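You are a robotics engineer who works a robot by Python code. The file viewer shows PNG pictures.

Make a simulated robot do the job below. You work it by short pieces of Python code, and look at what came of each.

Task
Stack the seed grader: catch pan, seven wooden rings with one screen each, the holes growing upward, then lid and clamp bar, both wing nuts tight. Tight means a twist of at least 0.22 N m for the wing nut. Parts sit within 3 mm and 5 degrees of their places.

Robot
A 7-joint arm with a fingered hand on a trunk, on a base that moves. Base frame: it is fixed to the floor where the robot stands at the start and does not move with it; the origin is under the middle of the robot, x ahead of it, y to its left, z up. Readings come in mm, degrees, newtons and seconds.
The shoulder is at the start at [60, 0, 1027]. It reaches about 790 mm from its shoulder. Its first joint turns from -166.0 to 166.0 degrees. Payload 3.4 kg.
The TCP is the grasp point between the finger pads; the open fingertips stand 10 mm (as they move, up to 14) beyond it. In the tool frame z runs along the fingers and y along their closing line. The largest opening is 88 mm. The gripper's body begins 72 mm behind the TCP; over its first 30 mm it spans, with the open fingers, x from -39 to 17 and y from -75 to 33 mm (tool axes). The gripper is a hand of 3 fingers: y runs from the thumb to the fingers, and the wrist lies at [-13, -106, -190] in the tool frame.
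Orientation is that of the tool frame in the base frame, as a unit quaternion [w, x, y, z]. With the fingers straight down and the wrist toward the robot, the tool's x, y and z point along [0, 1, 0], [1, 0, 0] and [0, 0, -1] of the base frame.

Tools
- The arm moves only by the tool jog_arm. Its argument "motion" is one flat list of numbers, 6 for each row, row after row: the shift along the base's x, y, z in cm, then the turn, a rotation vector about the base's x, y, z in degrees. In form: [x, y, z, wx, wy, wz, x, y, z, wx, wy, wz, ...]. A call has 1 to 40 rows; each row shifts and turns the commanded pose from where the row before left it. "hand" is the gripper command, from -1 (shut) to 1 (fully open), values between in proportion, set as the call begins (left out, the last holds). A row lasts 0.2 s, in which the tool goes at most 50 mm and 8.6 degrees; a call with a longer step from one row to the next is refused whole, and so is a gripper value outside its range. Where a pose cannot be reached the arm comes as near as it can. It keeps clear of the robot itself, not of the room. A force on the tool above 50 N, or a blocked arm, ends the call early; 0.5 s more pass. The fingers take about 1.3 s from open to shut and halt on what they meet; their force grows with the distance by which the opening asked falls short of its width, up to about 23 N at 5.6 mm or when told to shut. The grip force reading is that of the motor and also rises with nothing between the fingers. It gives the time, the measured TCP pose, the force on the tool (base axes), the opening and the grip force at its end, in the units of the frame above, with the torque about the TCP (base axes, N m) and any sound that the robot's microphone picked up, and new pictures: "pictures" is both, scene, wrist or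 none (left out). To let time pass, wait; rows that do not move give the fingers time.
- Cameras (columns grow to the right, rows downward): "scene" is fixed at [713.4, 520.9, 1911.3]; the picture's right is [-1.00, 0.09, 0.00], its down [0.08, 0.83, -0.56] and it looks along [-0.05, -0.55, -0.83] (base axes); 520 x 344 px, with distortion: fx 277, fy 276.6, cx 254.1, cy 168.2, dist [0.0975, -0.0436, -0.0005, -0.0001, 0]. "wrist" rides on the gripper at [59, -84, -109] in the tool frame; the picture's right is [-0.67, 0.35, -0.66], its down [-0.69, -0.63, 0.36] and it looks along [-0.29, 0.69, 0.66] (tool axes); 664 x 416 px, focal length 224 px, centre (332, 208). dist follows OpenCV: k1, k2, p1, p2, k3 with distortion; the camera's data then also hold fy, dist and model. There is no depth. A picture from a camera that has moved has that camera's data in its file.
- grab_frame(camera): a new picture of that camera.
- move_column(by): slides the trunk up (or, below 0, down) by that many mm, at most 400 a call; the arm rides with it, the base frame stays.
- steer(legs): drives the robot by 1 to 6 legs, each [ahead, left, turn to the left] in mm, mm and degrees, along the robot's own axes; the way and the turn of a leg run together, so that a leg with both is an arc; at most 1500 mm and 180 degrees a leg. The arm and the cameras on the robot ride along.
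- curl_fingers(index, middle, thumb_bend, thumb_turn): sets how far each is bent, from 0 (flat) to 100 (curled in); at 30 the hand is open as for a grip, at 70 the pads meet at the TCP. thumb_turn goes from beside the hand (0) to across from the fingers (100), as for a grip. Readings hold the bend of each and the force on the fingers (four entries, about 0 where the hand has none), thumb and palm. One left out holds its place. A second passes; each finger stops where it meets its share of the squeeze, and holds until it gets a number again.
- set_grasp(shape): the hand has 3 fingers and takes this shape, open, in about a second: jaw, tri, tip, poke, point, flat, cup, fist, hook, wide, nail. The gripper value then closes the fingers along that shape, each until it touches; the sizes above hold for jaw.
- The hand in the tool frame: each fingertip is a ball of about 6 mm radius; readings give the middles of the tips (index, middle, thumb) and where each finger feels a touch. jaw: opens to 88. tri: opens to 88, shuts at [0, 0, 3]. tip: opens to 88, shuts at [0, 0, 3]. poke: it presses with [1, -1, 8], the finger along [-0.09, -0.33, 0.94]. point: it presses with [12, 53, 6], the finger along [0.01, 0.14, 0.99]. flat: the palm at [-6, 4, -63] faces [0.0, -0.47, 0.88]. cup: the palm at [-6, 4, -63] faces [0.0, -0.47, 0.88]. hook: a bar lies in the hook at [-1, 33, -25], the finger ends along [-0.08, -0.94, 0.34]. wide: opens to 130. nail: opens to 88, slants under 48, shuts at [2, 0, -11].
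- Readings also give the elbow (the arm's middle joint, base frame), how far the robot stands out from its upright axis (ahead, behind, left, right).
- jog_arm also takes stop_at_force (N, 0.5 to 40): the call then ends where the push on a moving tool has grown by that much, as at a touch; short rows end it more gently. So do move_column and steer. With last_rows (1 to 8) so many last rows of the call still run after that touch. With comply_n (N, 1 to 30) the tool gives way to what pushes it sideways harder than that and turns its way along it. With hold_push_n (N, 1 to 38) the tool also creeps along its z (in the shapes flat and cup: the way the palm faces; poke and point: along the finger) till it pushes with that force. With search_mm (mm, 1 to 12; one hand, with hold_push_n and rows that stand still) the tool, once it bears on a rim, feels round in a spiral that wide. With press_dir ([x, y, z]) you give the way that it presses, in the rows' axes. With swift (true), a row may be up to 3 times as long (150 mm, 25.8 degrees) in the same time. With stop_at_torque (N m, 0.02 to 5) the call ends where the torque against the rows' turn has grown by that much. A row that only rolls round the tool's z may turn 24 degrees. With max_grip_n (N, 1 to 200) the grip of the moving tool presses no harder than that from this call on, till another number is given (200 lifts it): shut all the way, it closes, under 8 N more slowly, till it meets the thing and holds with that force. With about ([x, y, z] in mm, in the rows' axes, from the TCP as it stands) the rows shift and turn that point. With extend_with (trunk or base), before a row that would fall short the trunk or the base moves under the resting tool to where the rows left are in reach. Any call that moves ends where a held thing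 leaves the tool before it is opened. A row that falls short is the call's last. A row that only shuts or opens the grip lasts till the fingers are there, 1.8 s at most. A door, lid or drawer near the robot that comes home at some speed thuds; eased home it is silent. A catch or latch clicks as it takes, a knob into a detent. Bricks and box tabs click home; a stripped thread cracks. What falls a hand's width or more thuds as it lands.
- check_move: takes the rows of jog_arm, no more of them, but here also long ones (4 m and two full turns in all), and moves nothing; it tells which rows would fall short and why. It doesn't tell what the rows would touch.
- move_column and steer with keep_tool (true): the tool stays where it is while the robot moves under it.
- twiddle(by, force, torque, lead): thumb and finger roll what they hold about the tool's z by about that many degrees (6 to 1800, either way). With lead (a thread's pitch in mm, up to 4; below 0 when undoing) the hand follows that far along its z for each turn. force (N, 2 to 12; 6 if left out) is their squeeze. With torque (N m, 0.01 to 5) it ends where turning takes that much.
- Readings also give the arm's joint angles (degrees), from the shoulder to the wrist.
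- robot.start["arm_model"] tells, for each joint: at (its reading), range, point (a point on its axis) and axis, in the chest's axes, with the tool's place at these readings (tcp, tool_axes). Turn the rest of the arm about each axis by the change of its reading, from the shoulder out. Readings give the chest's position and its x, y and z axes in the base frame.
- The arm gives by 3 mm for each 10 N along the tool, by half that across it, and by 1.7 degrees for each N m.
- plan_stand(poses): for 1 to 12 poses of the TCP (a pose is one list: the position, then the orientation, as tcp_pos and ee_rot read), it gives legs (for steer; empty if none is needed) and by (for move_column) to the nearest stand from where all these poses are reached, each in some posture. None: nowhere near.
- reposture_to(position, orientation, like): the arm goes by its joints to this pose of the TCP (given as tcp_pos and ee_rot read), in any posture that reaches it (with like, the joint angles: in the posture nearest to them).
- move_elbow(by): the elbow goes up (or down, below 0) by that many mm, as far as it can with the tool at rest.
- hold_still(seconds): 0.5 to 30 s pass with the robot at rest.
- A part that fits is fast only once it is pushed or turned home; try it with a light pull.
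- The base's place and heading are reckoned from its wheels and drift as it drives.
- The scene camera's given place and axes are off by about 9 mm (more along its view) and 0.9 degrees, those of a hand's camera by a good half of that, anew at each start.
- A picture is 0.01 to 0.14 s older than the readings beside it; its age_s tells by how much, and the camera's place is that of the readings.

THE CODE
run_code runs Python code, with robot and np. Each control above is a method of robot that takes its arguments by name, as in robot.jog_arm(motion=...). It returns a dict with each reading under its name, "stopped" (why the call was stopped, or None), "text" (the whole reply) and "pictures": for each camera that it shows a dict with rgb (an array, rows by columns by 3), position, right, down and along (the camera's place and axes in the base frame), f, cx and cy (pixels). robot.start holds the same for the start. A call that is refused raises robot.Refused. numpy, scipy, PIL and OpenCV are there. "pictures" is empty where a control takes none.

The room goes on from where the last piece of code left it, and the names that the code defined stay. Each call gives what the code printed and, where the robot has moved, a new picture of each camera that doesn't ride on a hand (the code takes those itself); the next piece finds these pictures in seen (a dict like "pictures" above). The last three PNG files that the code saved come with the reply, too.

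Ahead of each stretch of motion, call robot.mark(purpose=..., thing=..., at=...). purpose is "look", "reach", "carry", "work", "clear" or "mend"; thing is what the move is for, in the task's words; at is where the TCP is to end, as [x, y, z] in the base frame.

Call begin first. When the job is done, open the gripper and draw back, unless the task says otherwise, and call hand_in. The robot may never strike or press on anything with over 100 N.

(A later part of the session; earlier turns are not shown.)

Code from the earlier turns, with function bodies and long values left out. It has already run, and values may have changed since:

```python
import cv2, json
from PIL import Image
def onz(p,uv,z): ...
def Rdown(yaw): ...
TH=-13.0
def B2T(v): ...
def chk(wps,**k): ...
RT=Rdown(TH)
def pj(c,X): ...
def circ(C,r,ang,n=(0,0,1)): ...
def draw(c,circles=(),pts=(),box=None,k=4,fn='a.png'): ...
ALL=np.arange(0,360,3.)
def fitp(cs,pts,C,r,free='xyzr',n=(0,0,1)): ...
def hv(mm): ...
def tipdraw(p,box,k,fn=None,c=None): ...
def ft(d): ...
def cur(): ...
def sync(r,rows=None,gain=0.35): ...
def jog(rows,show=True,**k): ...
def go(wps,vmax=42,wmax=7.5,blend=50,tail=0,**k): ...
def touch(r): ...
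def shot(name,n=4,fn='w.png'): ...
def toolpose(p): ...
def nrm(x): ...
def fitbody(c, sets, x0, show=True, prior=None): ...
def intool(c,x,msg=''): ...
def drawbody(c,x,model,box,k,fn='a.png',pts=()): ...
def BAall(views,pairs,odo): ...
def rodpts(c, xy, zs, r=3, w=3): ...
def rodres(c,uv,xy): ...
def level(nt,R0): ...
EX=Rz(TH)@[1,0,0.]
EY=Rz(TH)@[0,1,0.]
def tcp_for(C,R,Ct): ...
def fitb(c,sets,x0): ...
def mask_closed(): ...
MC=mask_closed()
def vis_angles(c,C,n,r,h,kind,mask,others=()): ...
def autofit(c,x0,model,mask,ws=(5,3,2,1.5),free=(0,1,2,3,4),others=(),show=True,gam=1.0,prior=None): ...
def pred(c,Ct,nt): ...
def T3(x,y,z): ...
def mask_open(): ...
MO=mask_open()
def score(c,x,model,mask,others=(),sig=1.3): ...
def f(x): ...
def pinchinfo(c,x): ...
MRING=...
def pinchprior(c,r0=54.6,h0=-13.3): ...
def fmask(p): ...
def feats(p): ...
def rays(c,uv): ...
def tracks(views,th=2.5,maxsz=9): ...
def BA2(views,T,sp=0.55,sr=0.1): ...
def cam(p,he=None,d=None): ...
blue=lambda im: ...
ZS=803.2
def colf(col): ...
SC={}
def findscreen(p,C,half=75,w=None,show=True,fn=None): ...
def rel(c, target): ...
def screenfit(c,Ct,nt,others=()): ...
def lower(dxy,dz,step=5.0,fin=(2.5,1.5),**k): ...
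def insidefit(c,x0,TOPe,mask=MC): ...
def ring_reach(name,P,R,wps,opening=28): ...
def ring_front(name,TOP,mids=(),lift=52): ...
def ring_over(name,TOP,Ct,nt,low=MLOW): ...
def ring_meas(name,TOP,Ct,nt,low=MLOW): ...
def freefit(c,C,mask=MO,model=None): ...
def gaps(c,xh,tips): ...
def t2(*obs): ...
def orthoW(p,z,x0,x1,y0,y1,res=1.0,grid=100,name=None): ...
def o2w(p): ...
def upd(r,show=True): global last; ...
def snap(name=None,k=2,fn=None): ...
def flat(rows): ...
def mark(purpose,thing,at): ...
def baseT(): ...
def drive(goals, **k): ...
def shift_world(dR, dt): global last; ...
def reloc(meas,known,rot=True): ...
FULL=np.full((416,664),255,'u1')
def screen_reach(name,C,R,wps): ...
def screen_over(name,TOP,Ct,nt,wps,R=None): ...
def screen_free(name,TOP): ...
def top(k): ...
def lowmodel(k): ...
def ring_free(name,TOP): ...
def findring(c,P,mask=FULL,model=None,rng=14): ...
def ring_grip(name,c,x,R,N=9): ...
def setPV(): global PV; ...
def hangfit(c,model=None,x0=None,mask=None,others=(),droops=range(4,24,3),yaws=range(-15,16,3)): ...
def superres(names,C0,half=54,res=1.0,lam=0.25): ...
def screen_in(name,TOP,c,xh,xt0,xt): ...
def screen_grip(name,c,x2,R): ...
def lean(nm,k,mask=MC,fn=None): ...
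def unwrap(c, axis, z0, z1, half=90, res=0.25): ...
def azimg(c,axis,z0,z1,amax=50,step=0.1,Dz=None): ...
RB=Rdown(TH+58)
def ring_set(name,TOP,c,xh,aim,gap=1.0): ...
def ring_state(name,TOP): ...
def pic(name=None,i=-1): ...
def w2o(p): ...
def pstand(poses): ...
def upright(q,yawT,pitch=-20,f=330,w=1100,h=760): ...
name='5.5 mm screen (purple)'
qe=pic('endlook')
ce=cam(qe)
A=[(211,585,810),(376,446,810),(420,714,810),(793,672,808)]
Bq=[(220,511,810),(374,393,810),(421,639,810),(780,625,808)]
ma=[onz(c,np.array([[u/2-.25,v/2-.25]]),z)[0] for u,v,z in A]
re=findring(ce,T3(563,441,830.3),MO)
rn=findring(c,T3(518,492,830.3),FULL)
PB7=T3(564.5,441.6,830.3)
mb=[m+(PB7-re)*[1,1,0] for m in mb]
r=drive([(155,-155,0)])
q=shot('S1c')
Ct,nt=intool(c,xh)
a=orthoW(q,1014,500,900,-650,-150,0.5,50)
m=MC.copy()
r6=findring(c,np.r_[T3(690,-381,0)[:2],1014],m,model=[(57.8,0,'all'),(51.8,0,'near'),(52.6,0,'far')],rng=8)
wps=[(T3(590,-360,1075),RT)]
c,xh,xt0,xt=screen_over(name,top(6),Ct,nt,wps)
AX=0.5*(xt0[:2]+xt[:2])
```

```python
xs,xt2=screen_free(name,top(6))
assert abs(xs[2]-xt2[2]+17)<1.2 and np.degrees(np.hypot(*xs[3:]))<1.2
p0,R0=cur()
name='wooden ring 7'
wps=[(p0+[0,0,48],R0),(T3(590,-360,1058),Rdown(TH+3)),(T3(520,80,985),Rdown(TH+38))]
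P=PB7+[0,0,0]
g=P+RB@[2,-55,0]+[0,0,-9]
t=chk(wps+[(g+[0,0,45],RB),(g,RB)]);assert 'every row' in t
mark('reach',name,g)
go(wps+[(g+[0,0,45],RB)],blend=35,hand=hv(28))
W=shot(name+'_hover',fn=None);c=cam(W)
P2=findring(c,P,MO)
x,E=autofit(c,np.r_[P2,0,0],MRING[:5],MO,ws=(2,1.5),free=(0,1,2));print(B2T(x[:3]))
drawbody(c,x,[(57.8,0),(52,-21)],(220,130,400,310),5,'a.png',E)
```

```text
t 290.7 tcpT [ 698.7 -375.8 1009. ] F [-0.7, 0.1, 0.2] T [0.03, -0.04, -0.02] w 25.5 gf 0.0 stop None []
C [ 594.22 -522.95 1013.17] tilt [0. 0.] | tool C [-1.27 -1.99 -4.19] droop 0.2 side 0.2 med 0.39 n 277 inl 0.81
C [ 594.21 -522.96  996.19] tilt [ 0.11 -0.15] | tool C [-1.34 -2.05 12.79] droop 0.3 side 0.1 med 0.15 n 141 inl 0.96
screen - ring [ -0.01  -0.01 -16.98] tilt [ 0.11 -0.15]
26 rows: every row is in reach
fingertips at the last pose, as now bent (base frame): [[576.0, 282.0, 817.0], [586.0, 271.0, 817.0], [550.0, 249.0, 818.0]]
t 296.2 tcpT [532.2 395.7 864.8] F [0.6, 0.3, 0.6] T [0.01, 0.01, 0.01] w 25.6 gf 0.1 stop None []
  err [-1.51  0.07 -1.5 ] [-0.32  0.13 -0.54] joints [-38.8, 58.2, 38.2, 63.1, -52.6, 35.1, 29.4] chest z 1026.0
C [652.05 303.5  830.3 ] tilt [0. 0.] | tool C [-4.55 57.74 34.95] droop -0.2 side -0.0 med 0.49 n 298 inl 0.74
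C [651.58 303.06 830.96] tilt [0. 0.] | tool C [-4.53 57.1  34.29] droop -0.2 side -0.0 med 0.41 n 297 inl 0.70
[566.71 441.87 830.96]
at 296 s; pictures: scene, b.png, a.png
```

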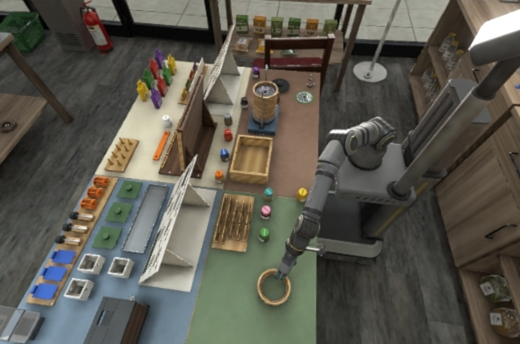

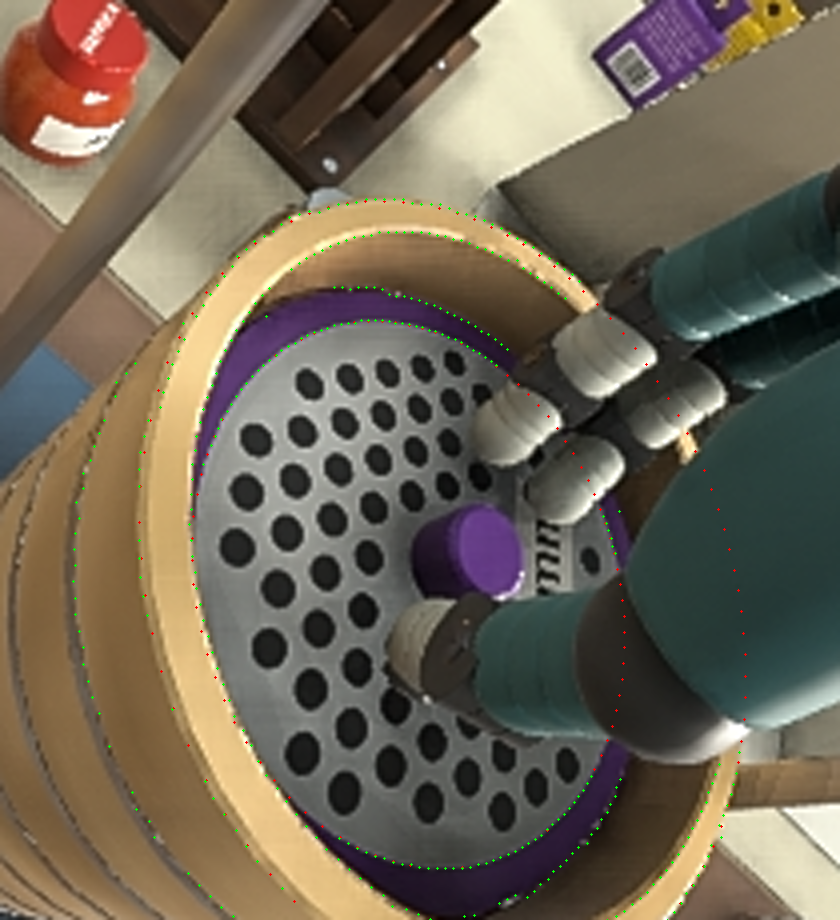

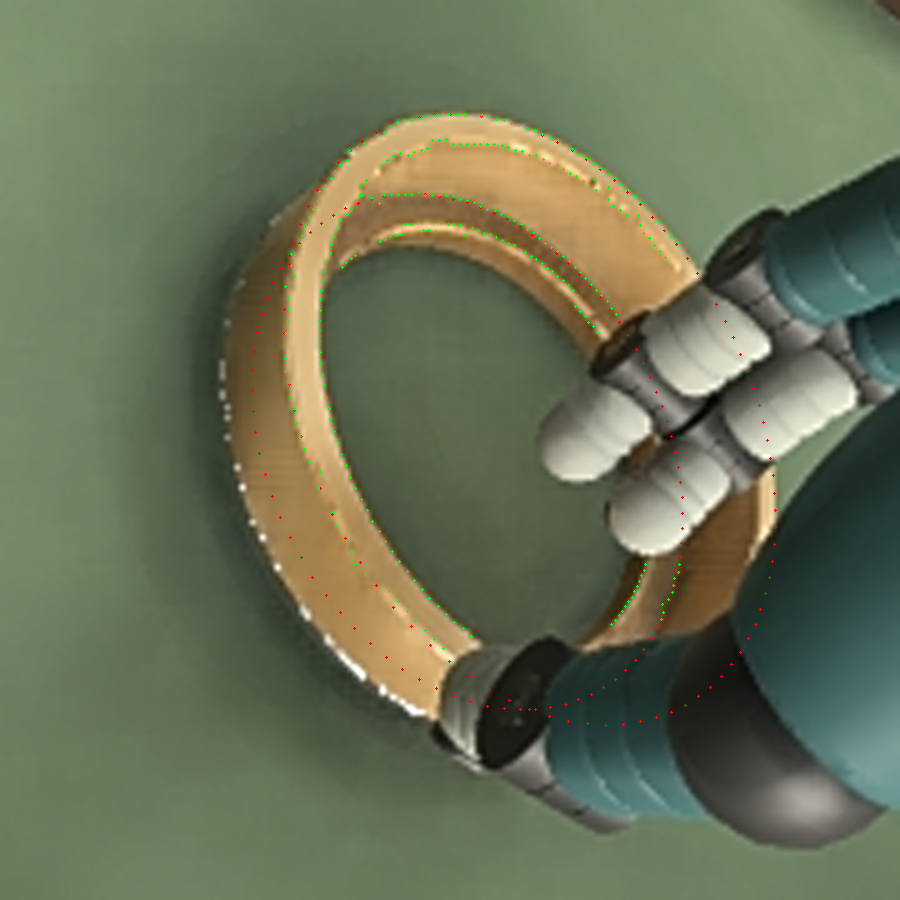

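```python
r=ring_grip(name,c,x,RB)
assert min(r['finger forces'][k] for k in (0,1,4))>0.5
Ct,nt=ring_front(name,top(6),mids=[(T3(530,100,1025),Rdown(TH+40))],lift=85)
```

```text
t 297.4 tcpT [534.6 397.1 822.2] F [0.3, 0.0, 0.4] T [0.01, 0.01, -0.01] w 25.6 gf 0.1 stop None []
  err [-1.69  1.51 -0.05] [-0.42  0.18 -0.08] joints [-40.2, 62.8, 35.2, 62.1, -54.1, 30.7, 30.3] chest z 1025.9
t 299.2 tcpT [534.5 397.1 822.4] F [0.4, 0.7, 0.8] T [-0.02, -0.01, 0.0] w 0.0 gf 9.0 stop None []
{'bend': [69.0, 70.0, 67.0, 100.0], 'finger forces': [5.6, 2.6, 0.1, 0.1, 8.3, 0.0], 'fingertips': [[3.7, 3.6, 4.3], [-9.3, 5.5, 3.9], [0.2, -10.2, 1.3]], 'touch': [[5.1, -0.4, 4.2], [-10.0, 1.2, 3.9], [0.6, -6.4, 2.2]]}
t 305.8 tcpT [ 561.9 -376.2 1078.9] F [-0.7, -0.5, -1.2] T [0.04, -0.01, 0.0] w 0.0 gf 9.2 stop None []
  err [ 0.06 -1.16  1.9 ] [ 0.21 -0.27 -0.23] joints [38.5, -2.0, -6.8, 102.0, 30.9, 56.1, -57.1] chest z 1027.0
{'bend': [68.0, 70.0, 67.0, 100.0], 'finger forces': [6.0, 3.5, 0.0, 0.1, 9.1, 0.0], 'fingertips': [[3.7, 3.6, 4.3], [-10.3, 5.0, 2.6], [-0.5, -9.4, 2.2]], 'touch': [[4.7, 1.4, 2.8], [-11.1, 1.5, 2.9], [0.3, -4.9, 2.5]]}
scores [53.6, 53.5, 53.5, 53.4, 48.7] pinch [ 54.86 -10.91]
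C [ 514.74 -506.41 1072.25] tilt [13.88 -2.84] | tool C [-1.69 53.67  5.9 ] droop 14.3 side 0.6
at 306 s; pictures: scene, b.png
```

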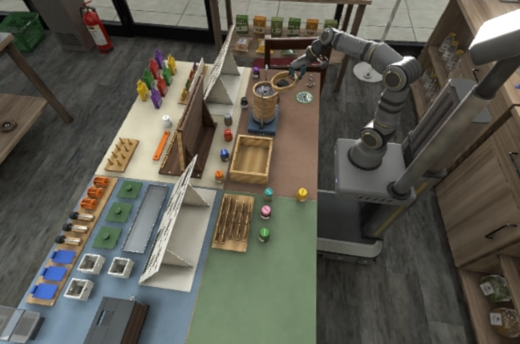

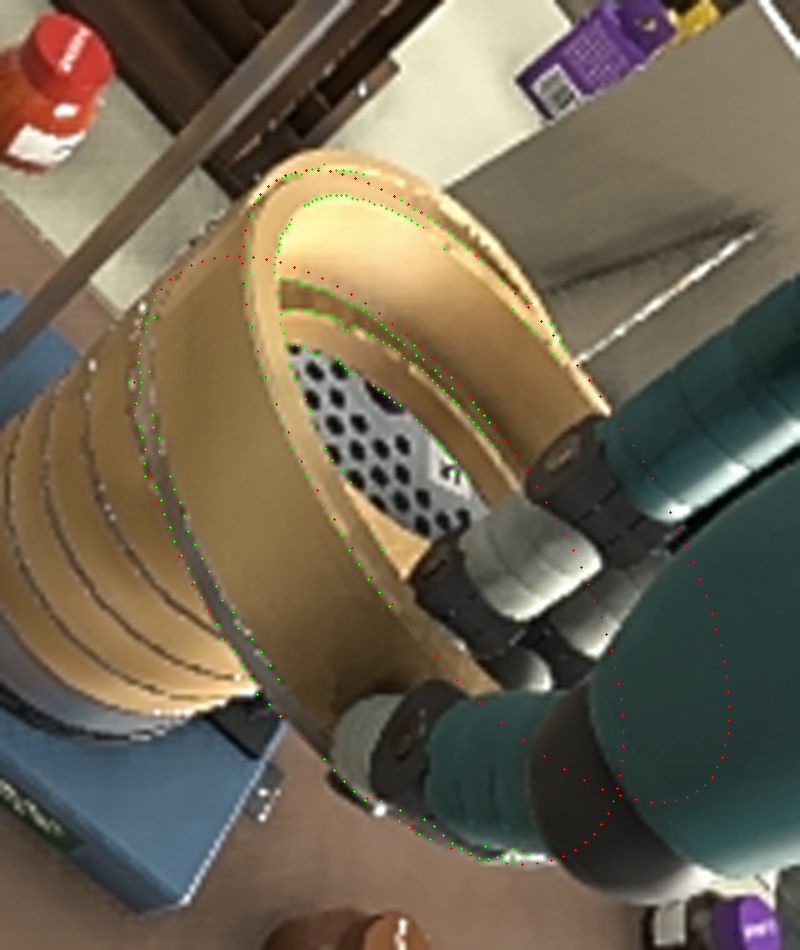

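```python
c,xh,xt0,xt=ring_over(name,top(6),Ct,nt,lowmodel(6)[:3])
print(B2T(AX),B2T(xt0[:3]),B2T(xt[:3]),B2T(xh[:3]))
```

```text
t 307.7 tcpT [ 642.9 -371.7 1043. ] F [-0.7, -0.3, -0.6] T [0.03, 0.02, 0.0] w 0.6 gf 9.0 stop None []
  err [0.19 1.61 0.5 ] [ 0.2  -0.07 -0.06] joints [35.5, 6.1, -5.6, 105.5, 55.3, 39.6, -75.7] chest z 1027.0
{'bend': [70.0, 70.0, 67.0, 100.0], 'finger forces': [6.9, 3.5, 0.1, 0.0, 9.6, 0.1], 'fingertips': [[4.8, 4.0, 3.8], [-10.3, 5.0, 2.6], [-0.5, -9.4, 2.2]], 'touch': [[6.2, 0.3, 3.1], [-11.3, 2.3, 2.0], [0.1, -5.7, 3.5]]}
scores [54.1] pinch [ 54.69 -10.02]
scores [55.6, 54.1, 54.1, 46.6, 43.8] pinch [ 54.72 -10.43]
C [ 595.36 -518.53 1049.28] tilt [ 0.5  -0.55] | tool C [ 1.38 53.47  6.84] droop 14.9 side 0.3 
C [ 593.64 -523.07 1014.  ] tilt [0. 0.] | tool C [-3.86 44.15 40.81] droop 14.3 side 0.7 med 0.65 n 153 inl 0.62
C [ 594.27 -523.83 1012.83] tilt [0. 0.] | tool C [-4.47 44.61 42.13] droop 14.3 side 0.7 med 0.60 n 156 inl 0.63
spigot [ 595.13 -518.28 1023.28] target [ 593.64 -523.07 1014.  ] [ 594.27 -523.83 1012.83]
[ 696.54 -375.06] [ 696.1  -376.12 1014.  ] [ 696.87 -376.72 1012.83] [ 696.75 -371.32 1049.28]
at 308 s; pictures: scene, a.png
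```

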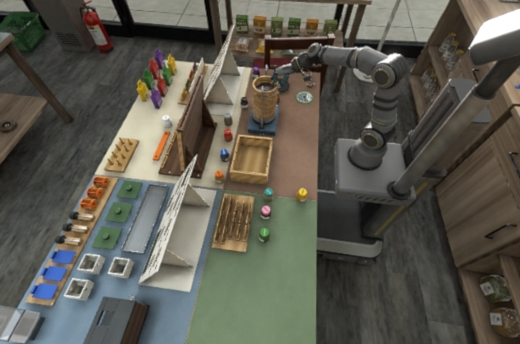

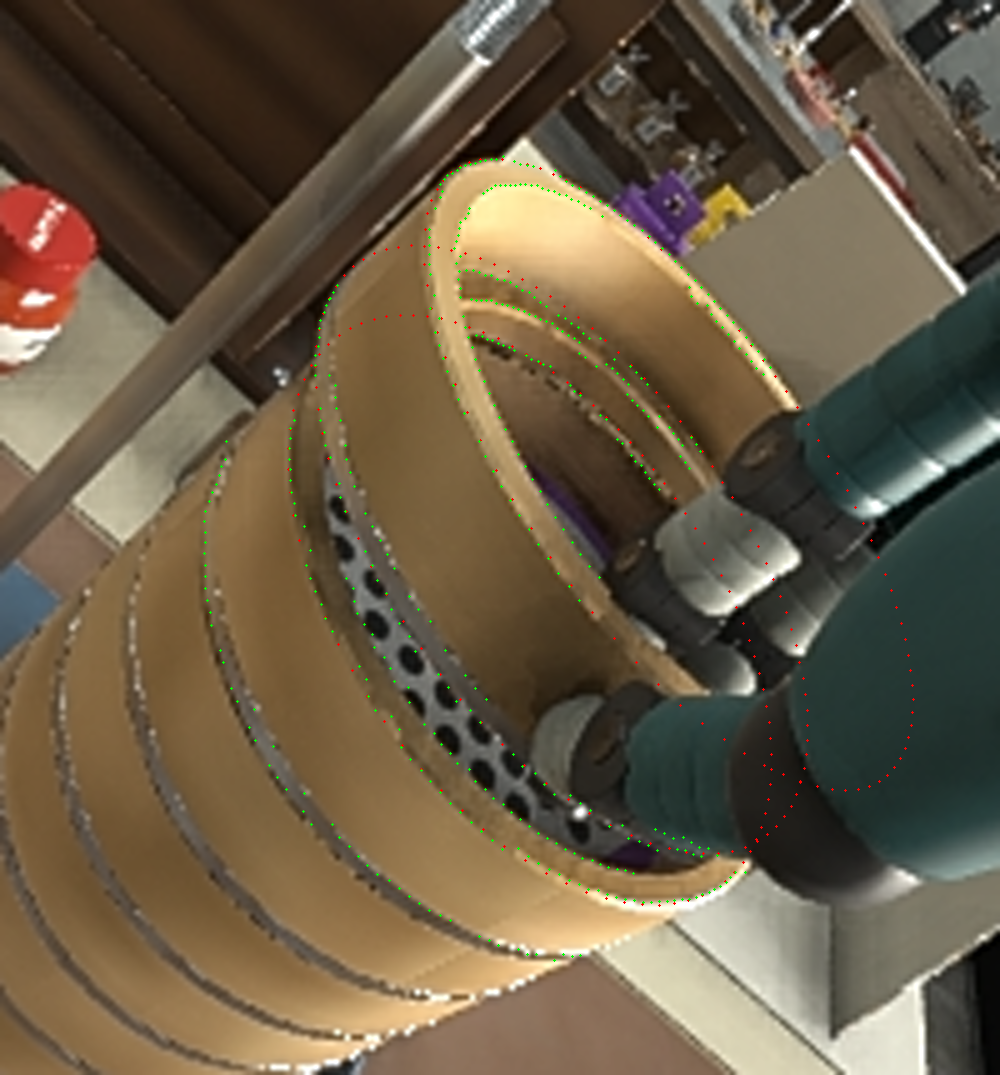

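```python
c,xh,gp=ring_set(name,top(6),c,xh,T3(695.8,-375.8,0))
```

```text
C [ 595.36 -518.53 1049.28] tilt [ 0.5  -0.55] | tool C [ 1.38 53.47  6.84] droop 14.9 side 0.3 
shift [-0.67 -4.68] 10.28171974232555
t 309.1 tcpT [ 643.7 -376.3 1033.7] F [-0.6, 1.5, -0.3] T [0.03, 0.03, 0.0] w 1.1 gf 8.2 stop None []
{'bend': [69.0, 70.0, 67.0, 100.0], 'finger forces': [5.4, 2.9, 0.0, 0.1, 8.3, 0.0], 'fingertips': [[5.6, 3.9, 3.8], [-8.8, 4.7, 3.6], [-0.5, -9.4, 2.2]], 'touch': [[5.1, 0.7, 3.5], [-11.2, 2.6, 2.9], [-0.4, -4.9, 3.2]]}
scores [58.1, 57.0, 53.3, 53.2, 51.3] pinch [ 54.77 -11.01]
C [ 594.21 -522.92 1041.26] tilt [-0.94  0.78] | tool C [ 1.6  53.68  4.86] droop 13.3 side 1.3 
spigot - lower band (table frame) [ 2.41 -1.27  1.27] gaps far,left,near,right [4.4, 2.7, 2.2, 3.8]
at 309 s; pictures: scene, a.png
```

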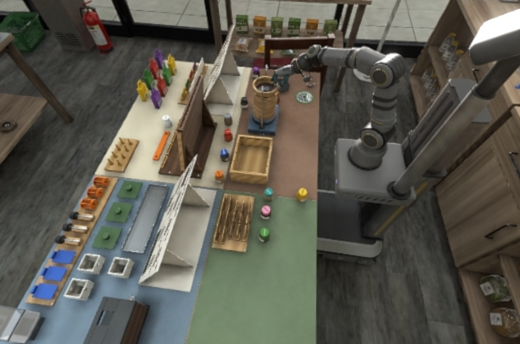

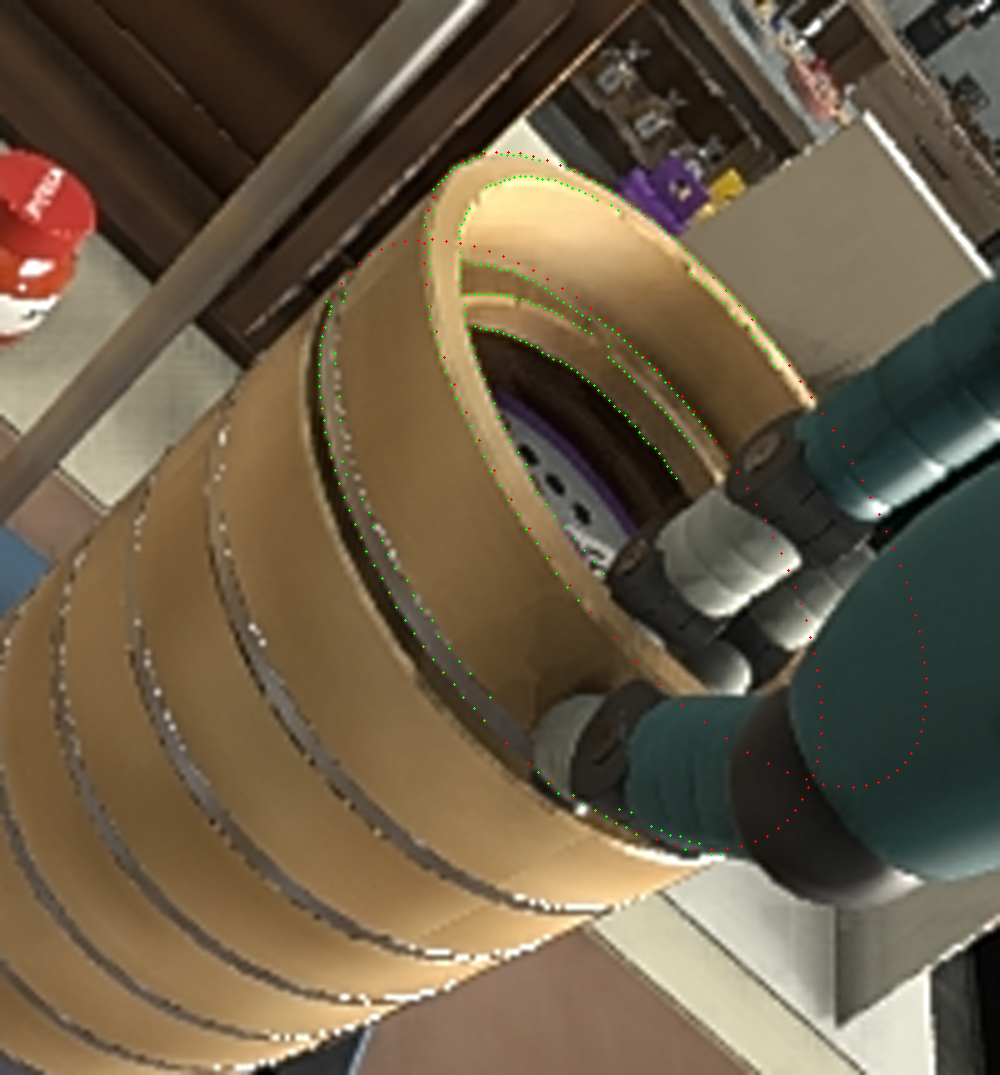

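```python
d=-1.4*EX+0.6*EY
r=jog([np.r_[d[:2]/10*0.6,-0.04,0,0,0],np.r_[d[:2]/10*0.4,-0.05,0,0,0]])
c,xh,gp=ring_state(name,top(6))
if max(gp)<4.9: c,xh=ring_free(name,top(6))
```

```text
t 309.8 tcpT [ 643.3 -376.7 1031. ] F [0.1, -0.2, -0.3] T [0.0, 0.02, -0.01] w 1.1 gf 9.5 stop None []
scores [58.6, 58.5, 58.5, 58.4, 51.4] pinch [ 54.8  -10.82]
C [ 593.25 -522.43 1038.27] tilt [ 0.21 -0.27] | tool C [ 0.95 53.63  6.27] droop 14.5 side 0.6 
spigot - lower band (table frame) [-0.84  0.08 -1.73] gaps far,left,near,right [0.0, 0.5, 0.5, 0.0]
t 311.4 tcpT [ 643.  -376.7 1031.2] F [-0.5, -0.6, -0.3] T [0.02, -0.01, -0.01] w 26.9 gf 0.0 stop None []
[57.9, 57.8, 57.8, 57.7]
C [ 594.06 -522.3  1037.01] tilt [-0.39 -0.45] | tool C [ 1.24 53.92  7.64] droop 14.1 side 0.2 
upper - axis [-1.31  0.27 23.01] tilt [-0.39 -0.45]
at 311 s; pictures: scene, a.png
```

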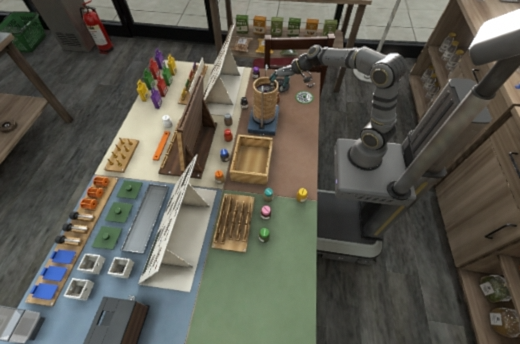

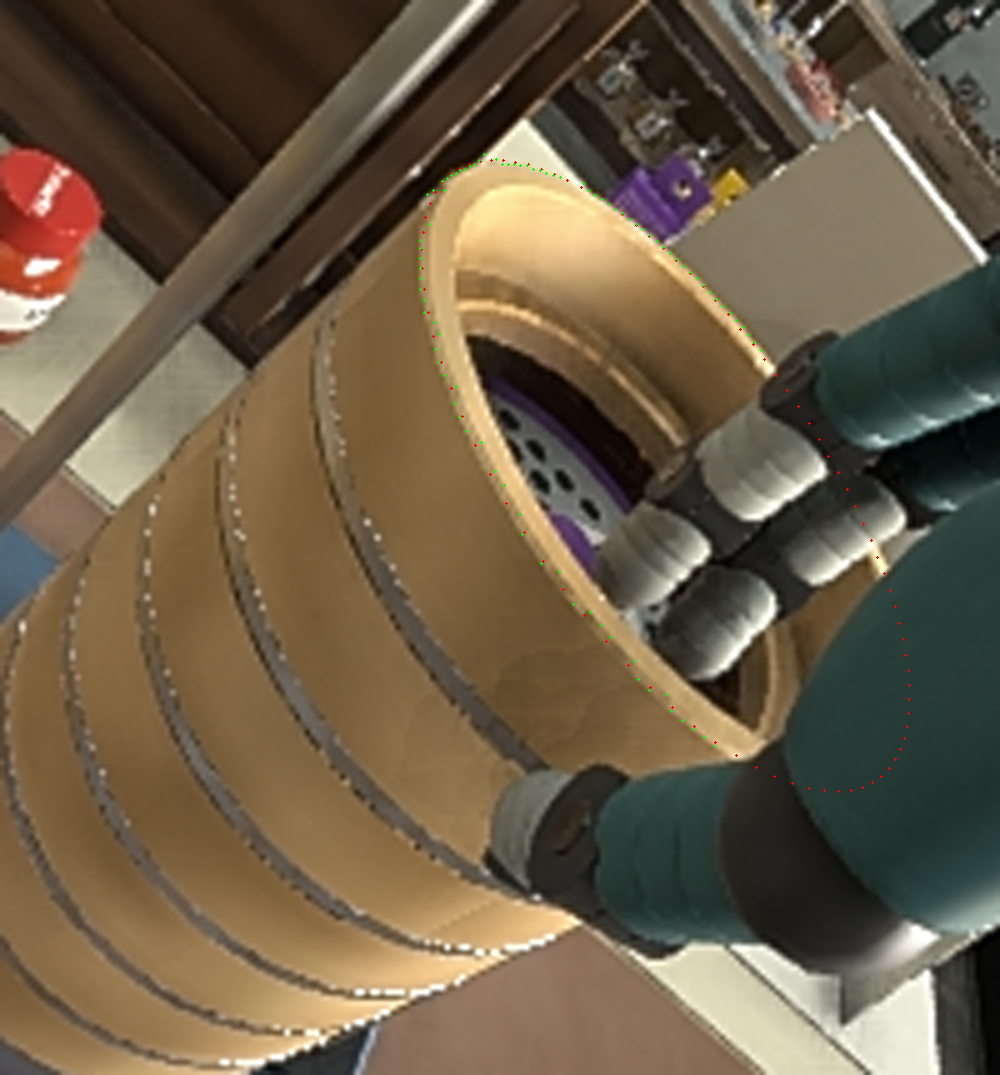

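```python
p0,R0=cur();b=baseT();print(b)
RG=Rdown(TH+38)
mid=T3(605,-365,1095)
wps=[(p0+[0,0,45],R0),(mid,RG)]
t=chk(wps);assert 'every row' in t
mark('clear','wooden ring 7',mid)
r=go(wps,blend=25,hand=hv(34))
name='7 mm screen (green)'
mark('reach',name,np.r_[np.array(SC['green'])[:2],853])
r=drive([(150,-425,0)])
q=shot('side1',n=8)
```

```text
[ 157.93 -148.59    0.05]
9 rows: every row is in reach
fingertips at the last pose, as now bent (base frame): [[482.0, -482.0, 1091.0], [488.0, -495.0, 1090.0], [447.0, -504.0, 1091.0]]
t 313.7 tcpT [ 605.4 -365.3 1094.9] F [-0.1, -0.1, 0.2] T [0.01, -0.02, -0.01] w 32.7 gf 0.1 stop None []
  err [ 0.34 -0.41 -0.1 ] [-0.32 -0.07  0.33] joints [38.5, 18.2, -6.2, 74.3, 38.8, 83.5, -85.8] chest z 1027.0
t 315.9 tcpT [ 595.  -648.5 1093.6] F [-0.3, -0.5, -0.6] T [0.01, 0.0, 0.02] w 32.7 gf 0.0 stop None []
legs [[-8.0, -276.4, -0.0]] base [ 149.89 -430.84   -0.15] out [497.0, 274.0, 279.0, 350.0]
at 316 s; pictures: scene, w.png
```

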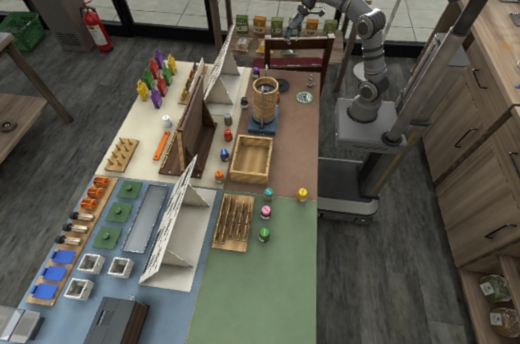

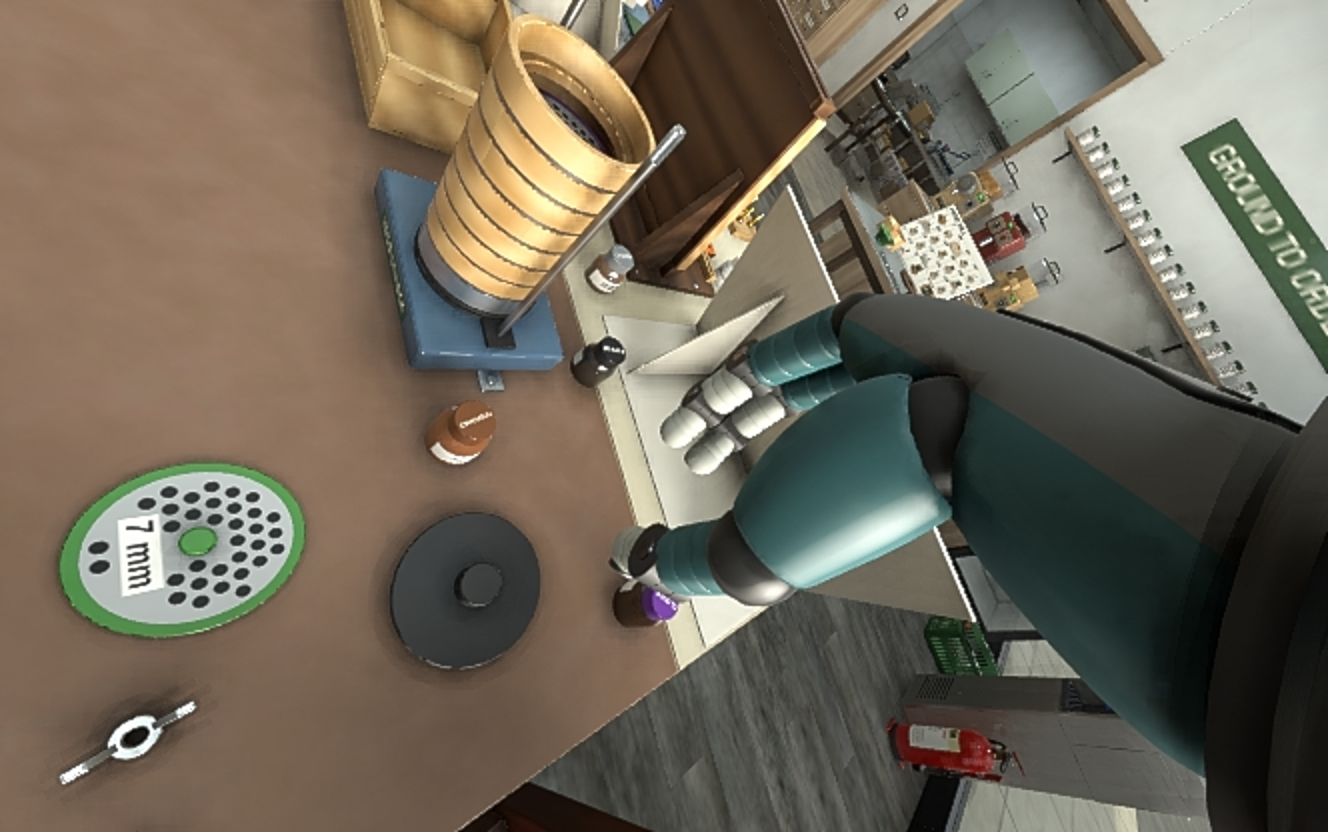

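```python
c=cam(q)
r7=findring(c,top(7),FULL,model=[(57.8,0,'all'),(51.8,0,'near'),(52.6,0,'far')],rng=10);print(B2T(r7),B2T(c['position']))
im,az,zs,D=azimg(c,r7,800,1110,amax=16,step=0.03)
print(im.shape,D)
Image.fromarray(im).save('a.png')
Image.fromarray(q['rgb']).crop((180,0,360,200)).resize((1080,1200),Image.BICUBIC).save('b.png')
```

```text
C [ 591.4  -525.82 1038.  ] tilt [0. 0.] | tool C [150.73 244.69  55.53] droop 0.0 side -0.2 med 0.28 n 259 inl 0.80
[ 694.53 -379.31 1038.  ] [ 493.66 -655.51 1192.68]
(1240, 1067, 3) 341.52165542243984
at 316 s; pictures: a.png, b.png
```

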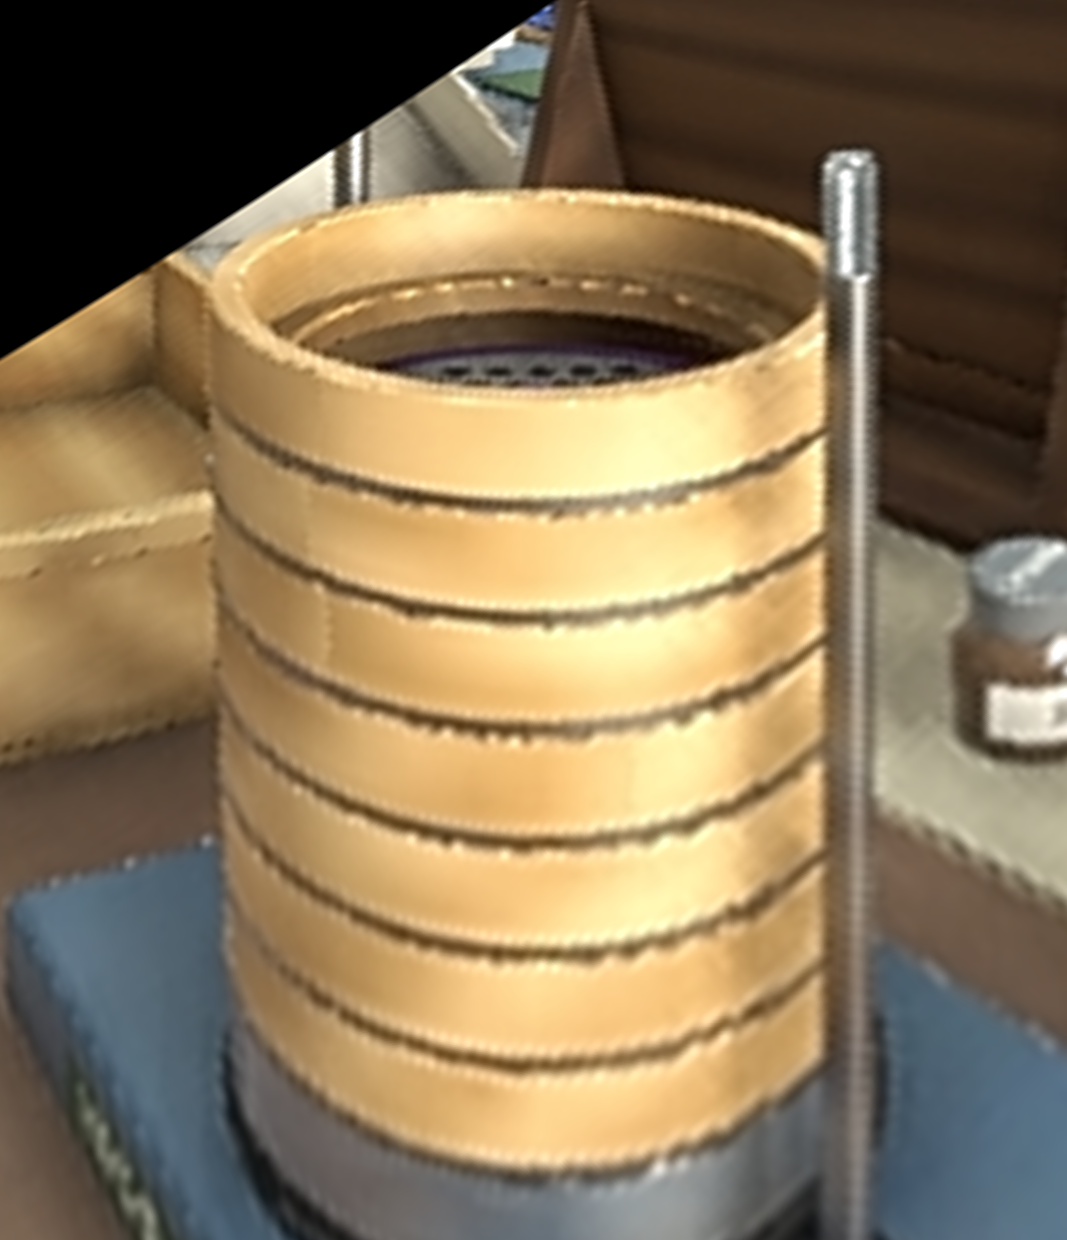

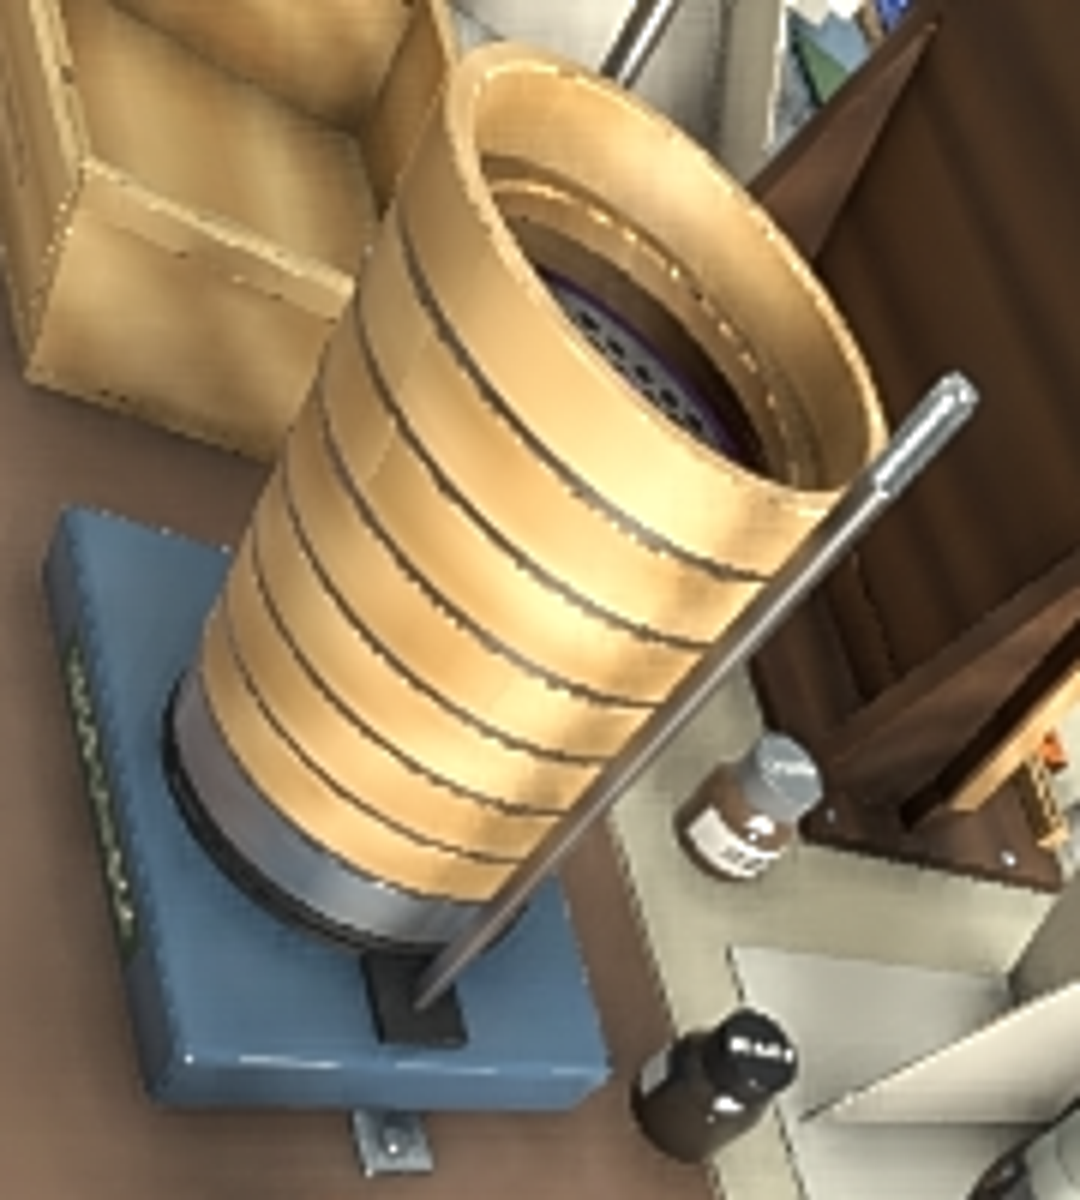

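```python
def silh(im,az,rows,x0,half=14,sign=None):
    g=cv2.GaussianBlur(im.astype('f4'),(0,0),1.5)[rows[0]:rows[1]].mean(0)
    d=np.linalg.norm(np.gradient(g,axis=0),axis=1)[x0-half:x0+half+1];i=int(np.argmax(d));i=min(max(i,1),len(d)-2)
    return x0-half+i+0.5*(d[i-1]-d[i+1])/(d[i-1]-2*d[i]+d[i+1]),d[i]
row=lambda z:int((1110-z)/0.25)
for k in range(7,-1,-1):
    print(k,np.round(silh(im,az,(row(870+24*k-3),row(870+24*k-19)),int(232-3.2*k),10),1))
reloc([r7],[top(7)],rot=False);c=cam(q)
CG=findscreen(q,T3(497,-587,ZS));print('green',B2T(CG))
xl,E=autofit(c,np.r_[T3(646,-662,809),0,0],[(58,0,'all')],FULL,ws=(8,5,3,2),free=(0,1));print('lid',B2T(xl[:3]))
a=orthoW(q,806,420,720,-760,-500,0.3,20);Image.fromarray(a).save('a.png')
drawbody(c,xl,[(58,0)],(180,240,290,350),8,'b.png',E)
```

```text
7 [202.8   4.5]
6 [208.7   7.3]
5 [213.1  11.9]
4 [215.7  11.3]
3 [219.1   7.8]
2 [221.8   8.2]
1 [223.7   5.8]
0 [239.5   3. ]
reloc [2.91 3.68] turn 0.00 res [[0.0, 0.0]]
C [ 350.32 -681.19  803.2 ] tilt [0. 0.] | tool C [111.03 -43.8  290.39] droop 0.0 side -0.2 med 0.16 n 360 inl 0.99
green [ 494.58 -584.93  803.2 ]
C [ 477.63 -787.98  809.  ] tilt [0. 0.] | tool C [-39.69  26.19 285.15] droop 0.0 side -0.2 med 0.35 n 177 inl 0.80
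lid [ 642.64 -660.34  809.  ]
at 316 s; pictures: a.png, b.png
```

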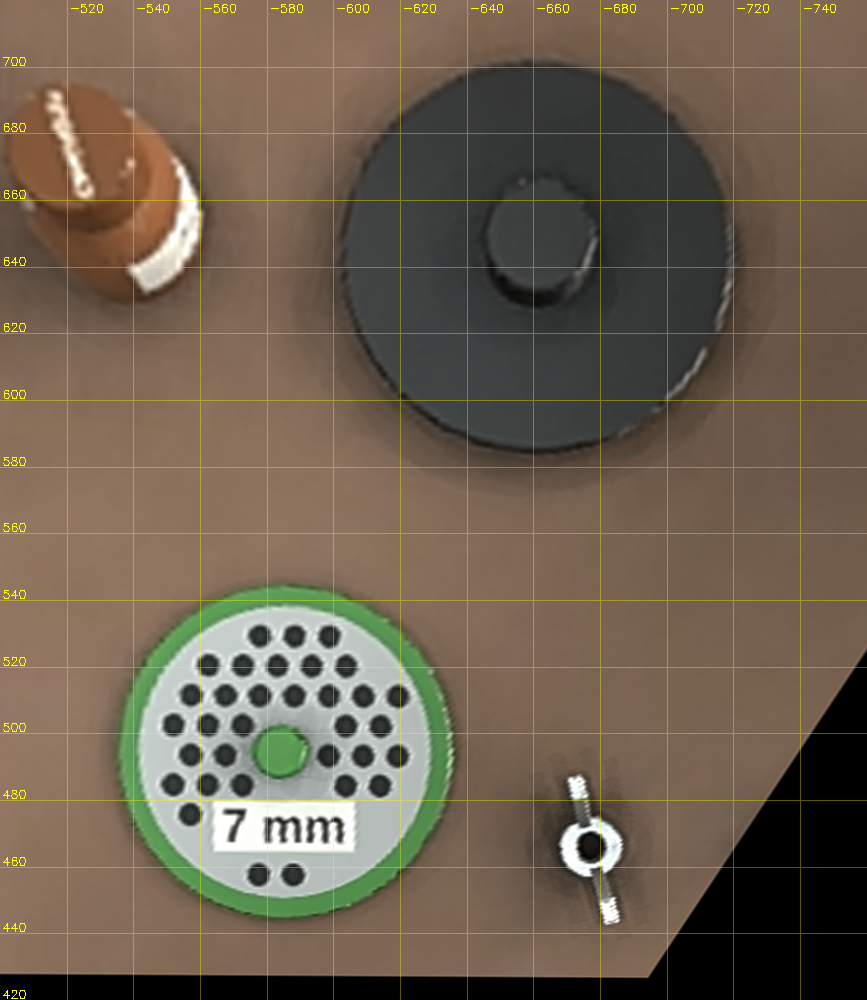

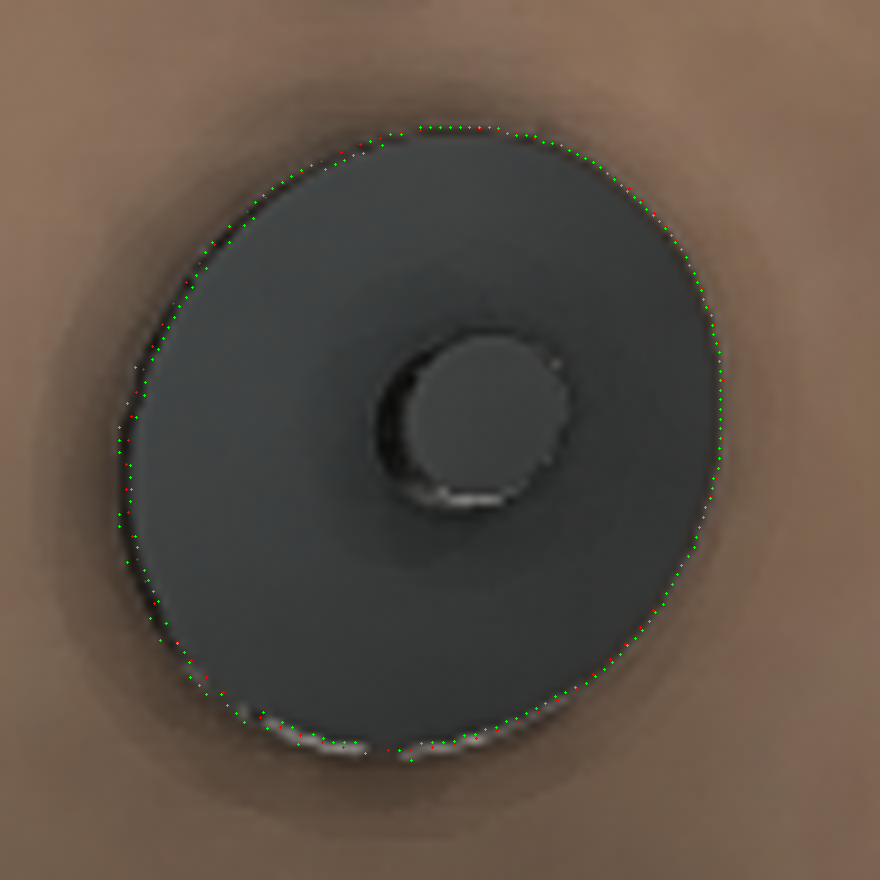

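```python
LID=xl[:3].copy()
RG=Rdown(TH+10)
res=screen_reach(name,CG,RG,[(T3(505,-590,930),Rdown(TH+14))])
print(B2T(res[1][:3]))
Image.fromarray(res[0]['rgb']).resize((1328,832),Image.BICUBIC).save('w.png')
```

```text
10 rows: every row is in reach
fingertips at the last pose, as now bent (base frame): [[330.0, -683.0, 811.0], [329.0, -697.0, 811.0], [284.0, -686.0, 811.0]]
t 318.1 tcpT [ 493.4 -583.4  853.3] F [0.5, -0.6, -0.2] T [0.0, 0.01, 0.01] w 32.7 gf 0.0 stop None []
  err [-1.67  0.31  0.4 ] [-0.24  0.09  0.09] joints [37.6, 5.7, -8.7, 140.7, 72.6, 32.4, -119.5] chest z 1027.3
C [ 351.53 -681.06  803.06] tilt [0. 0.] | tool C [-1.16  1.11 50.31] droop 0.0 side -0.1 med 0.18 n 289 inl 0.91
[ 495.73 -584.53  803.06]
at 318 s; pictures: scene, a.png, w.png
```

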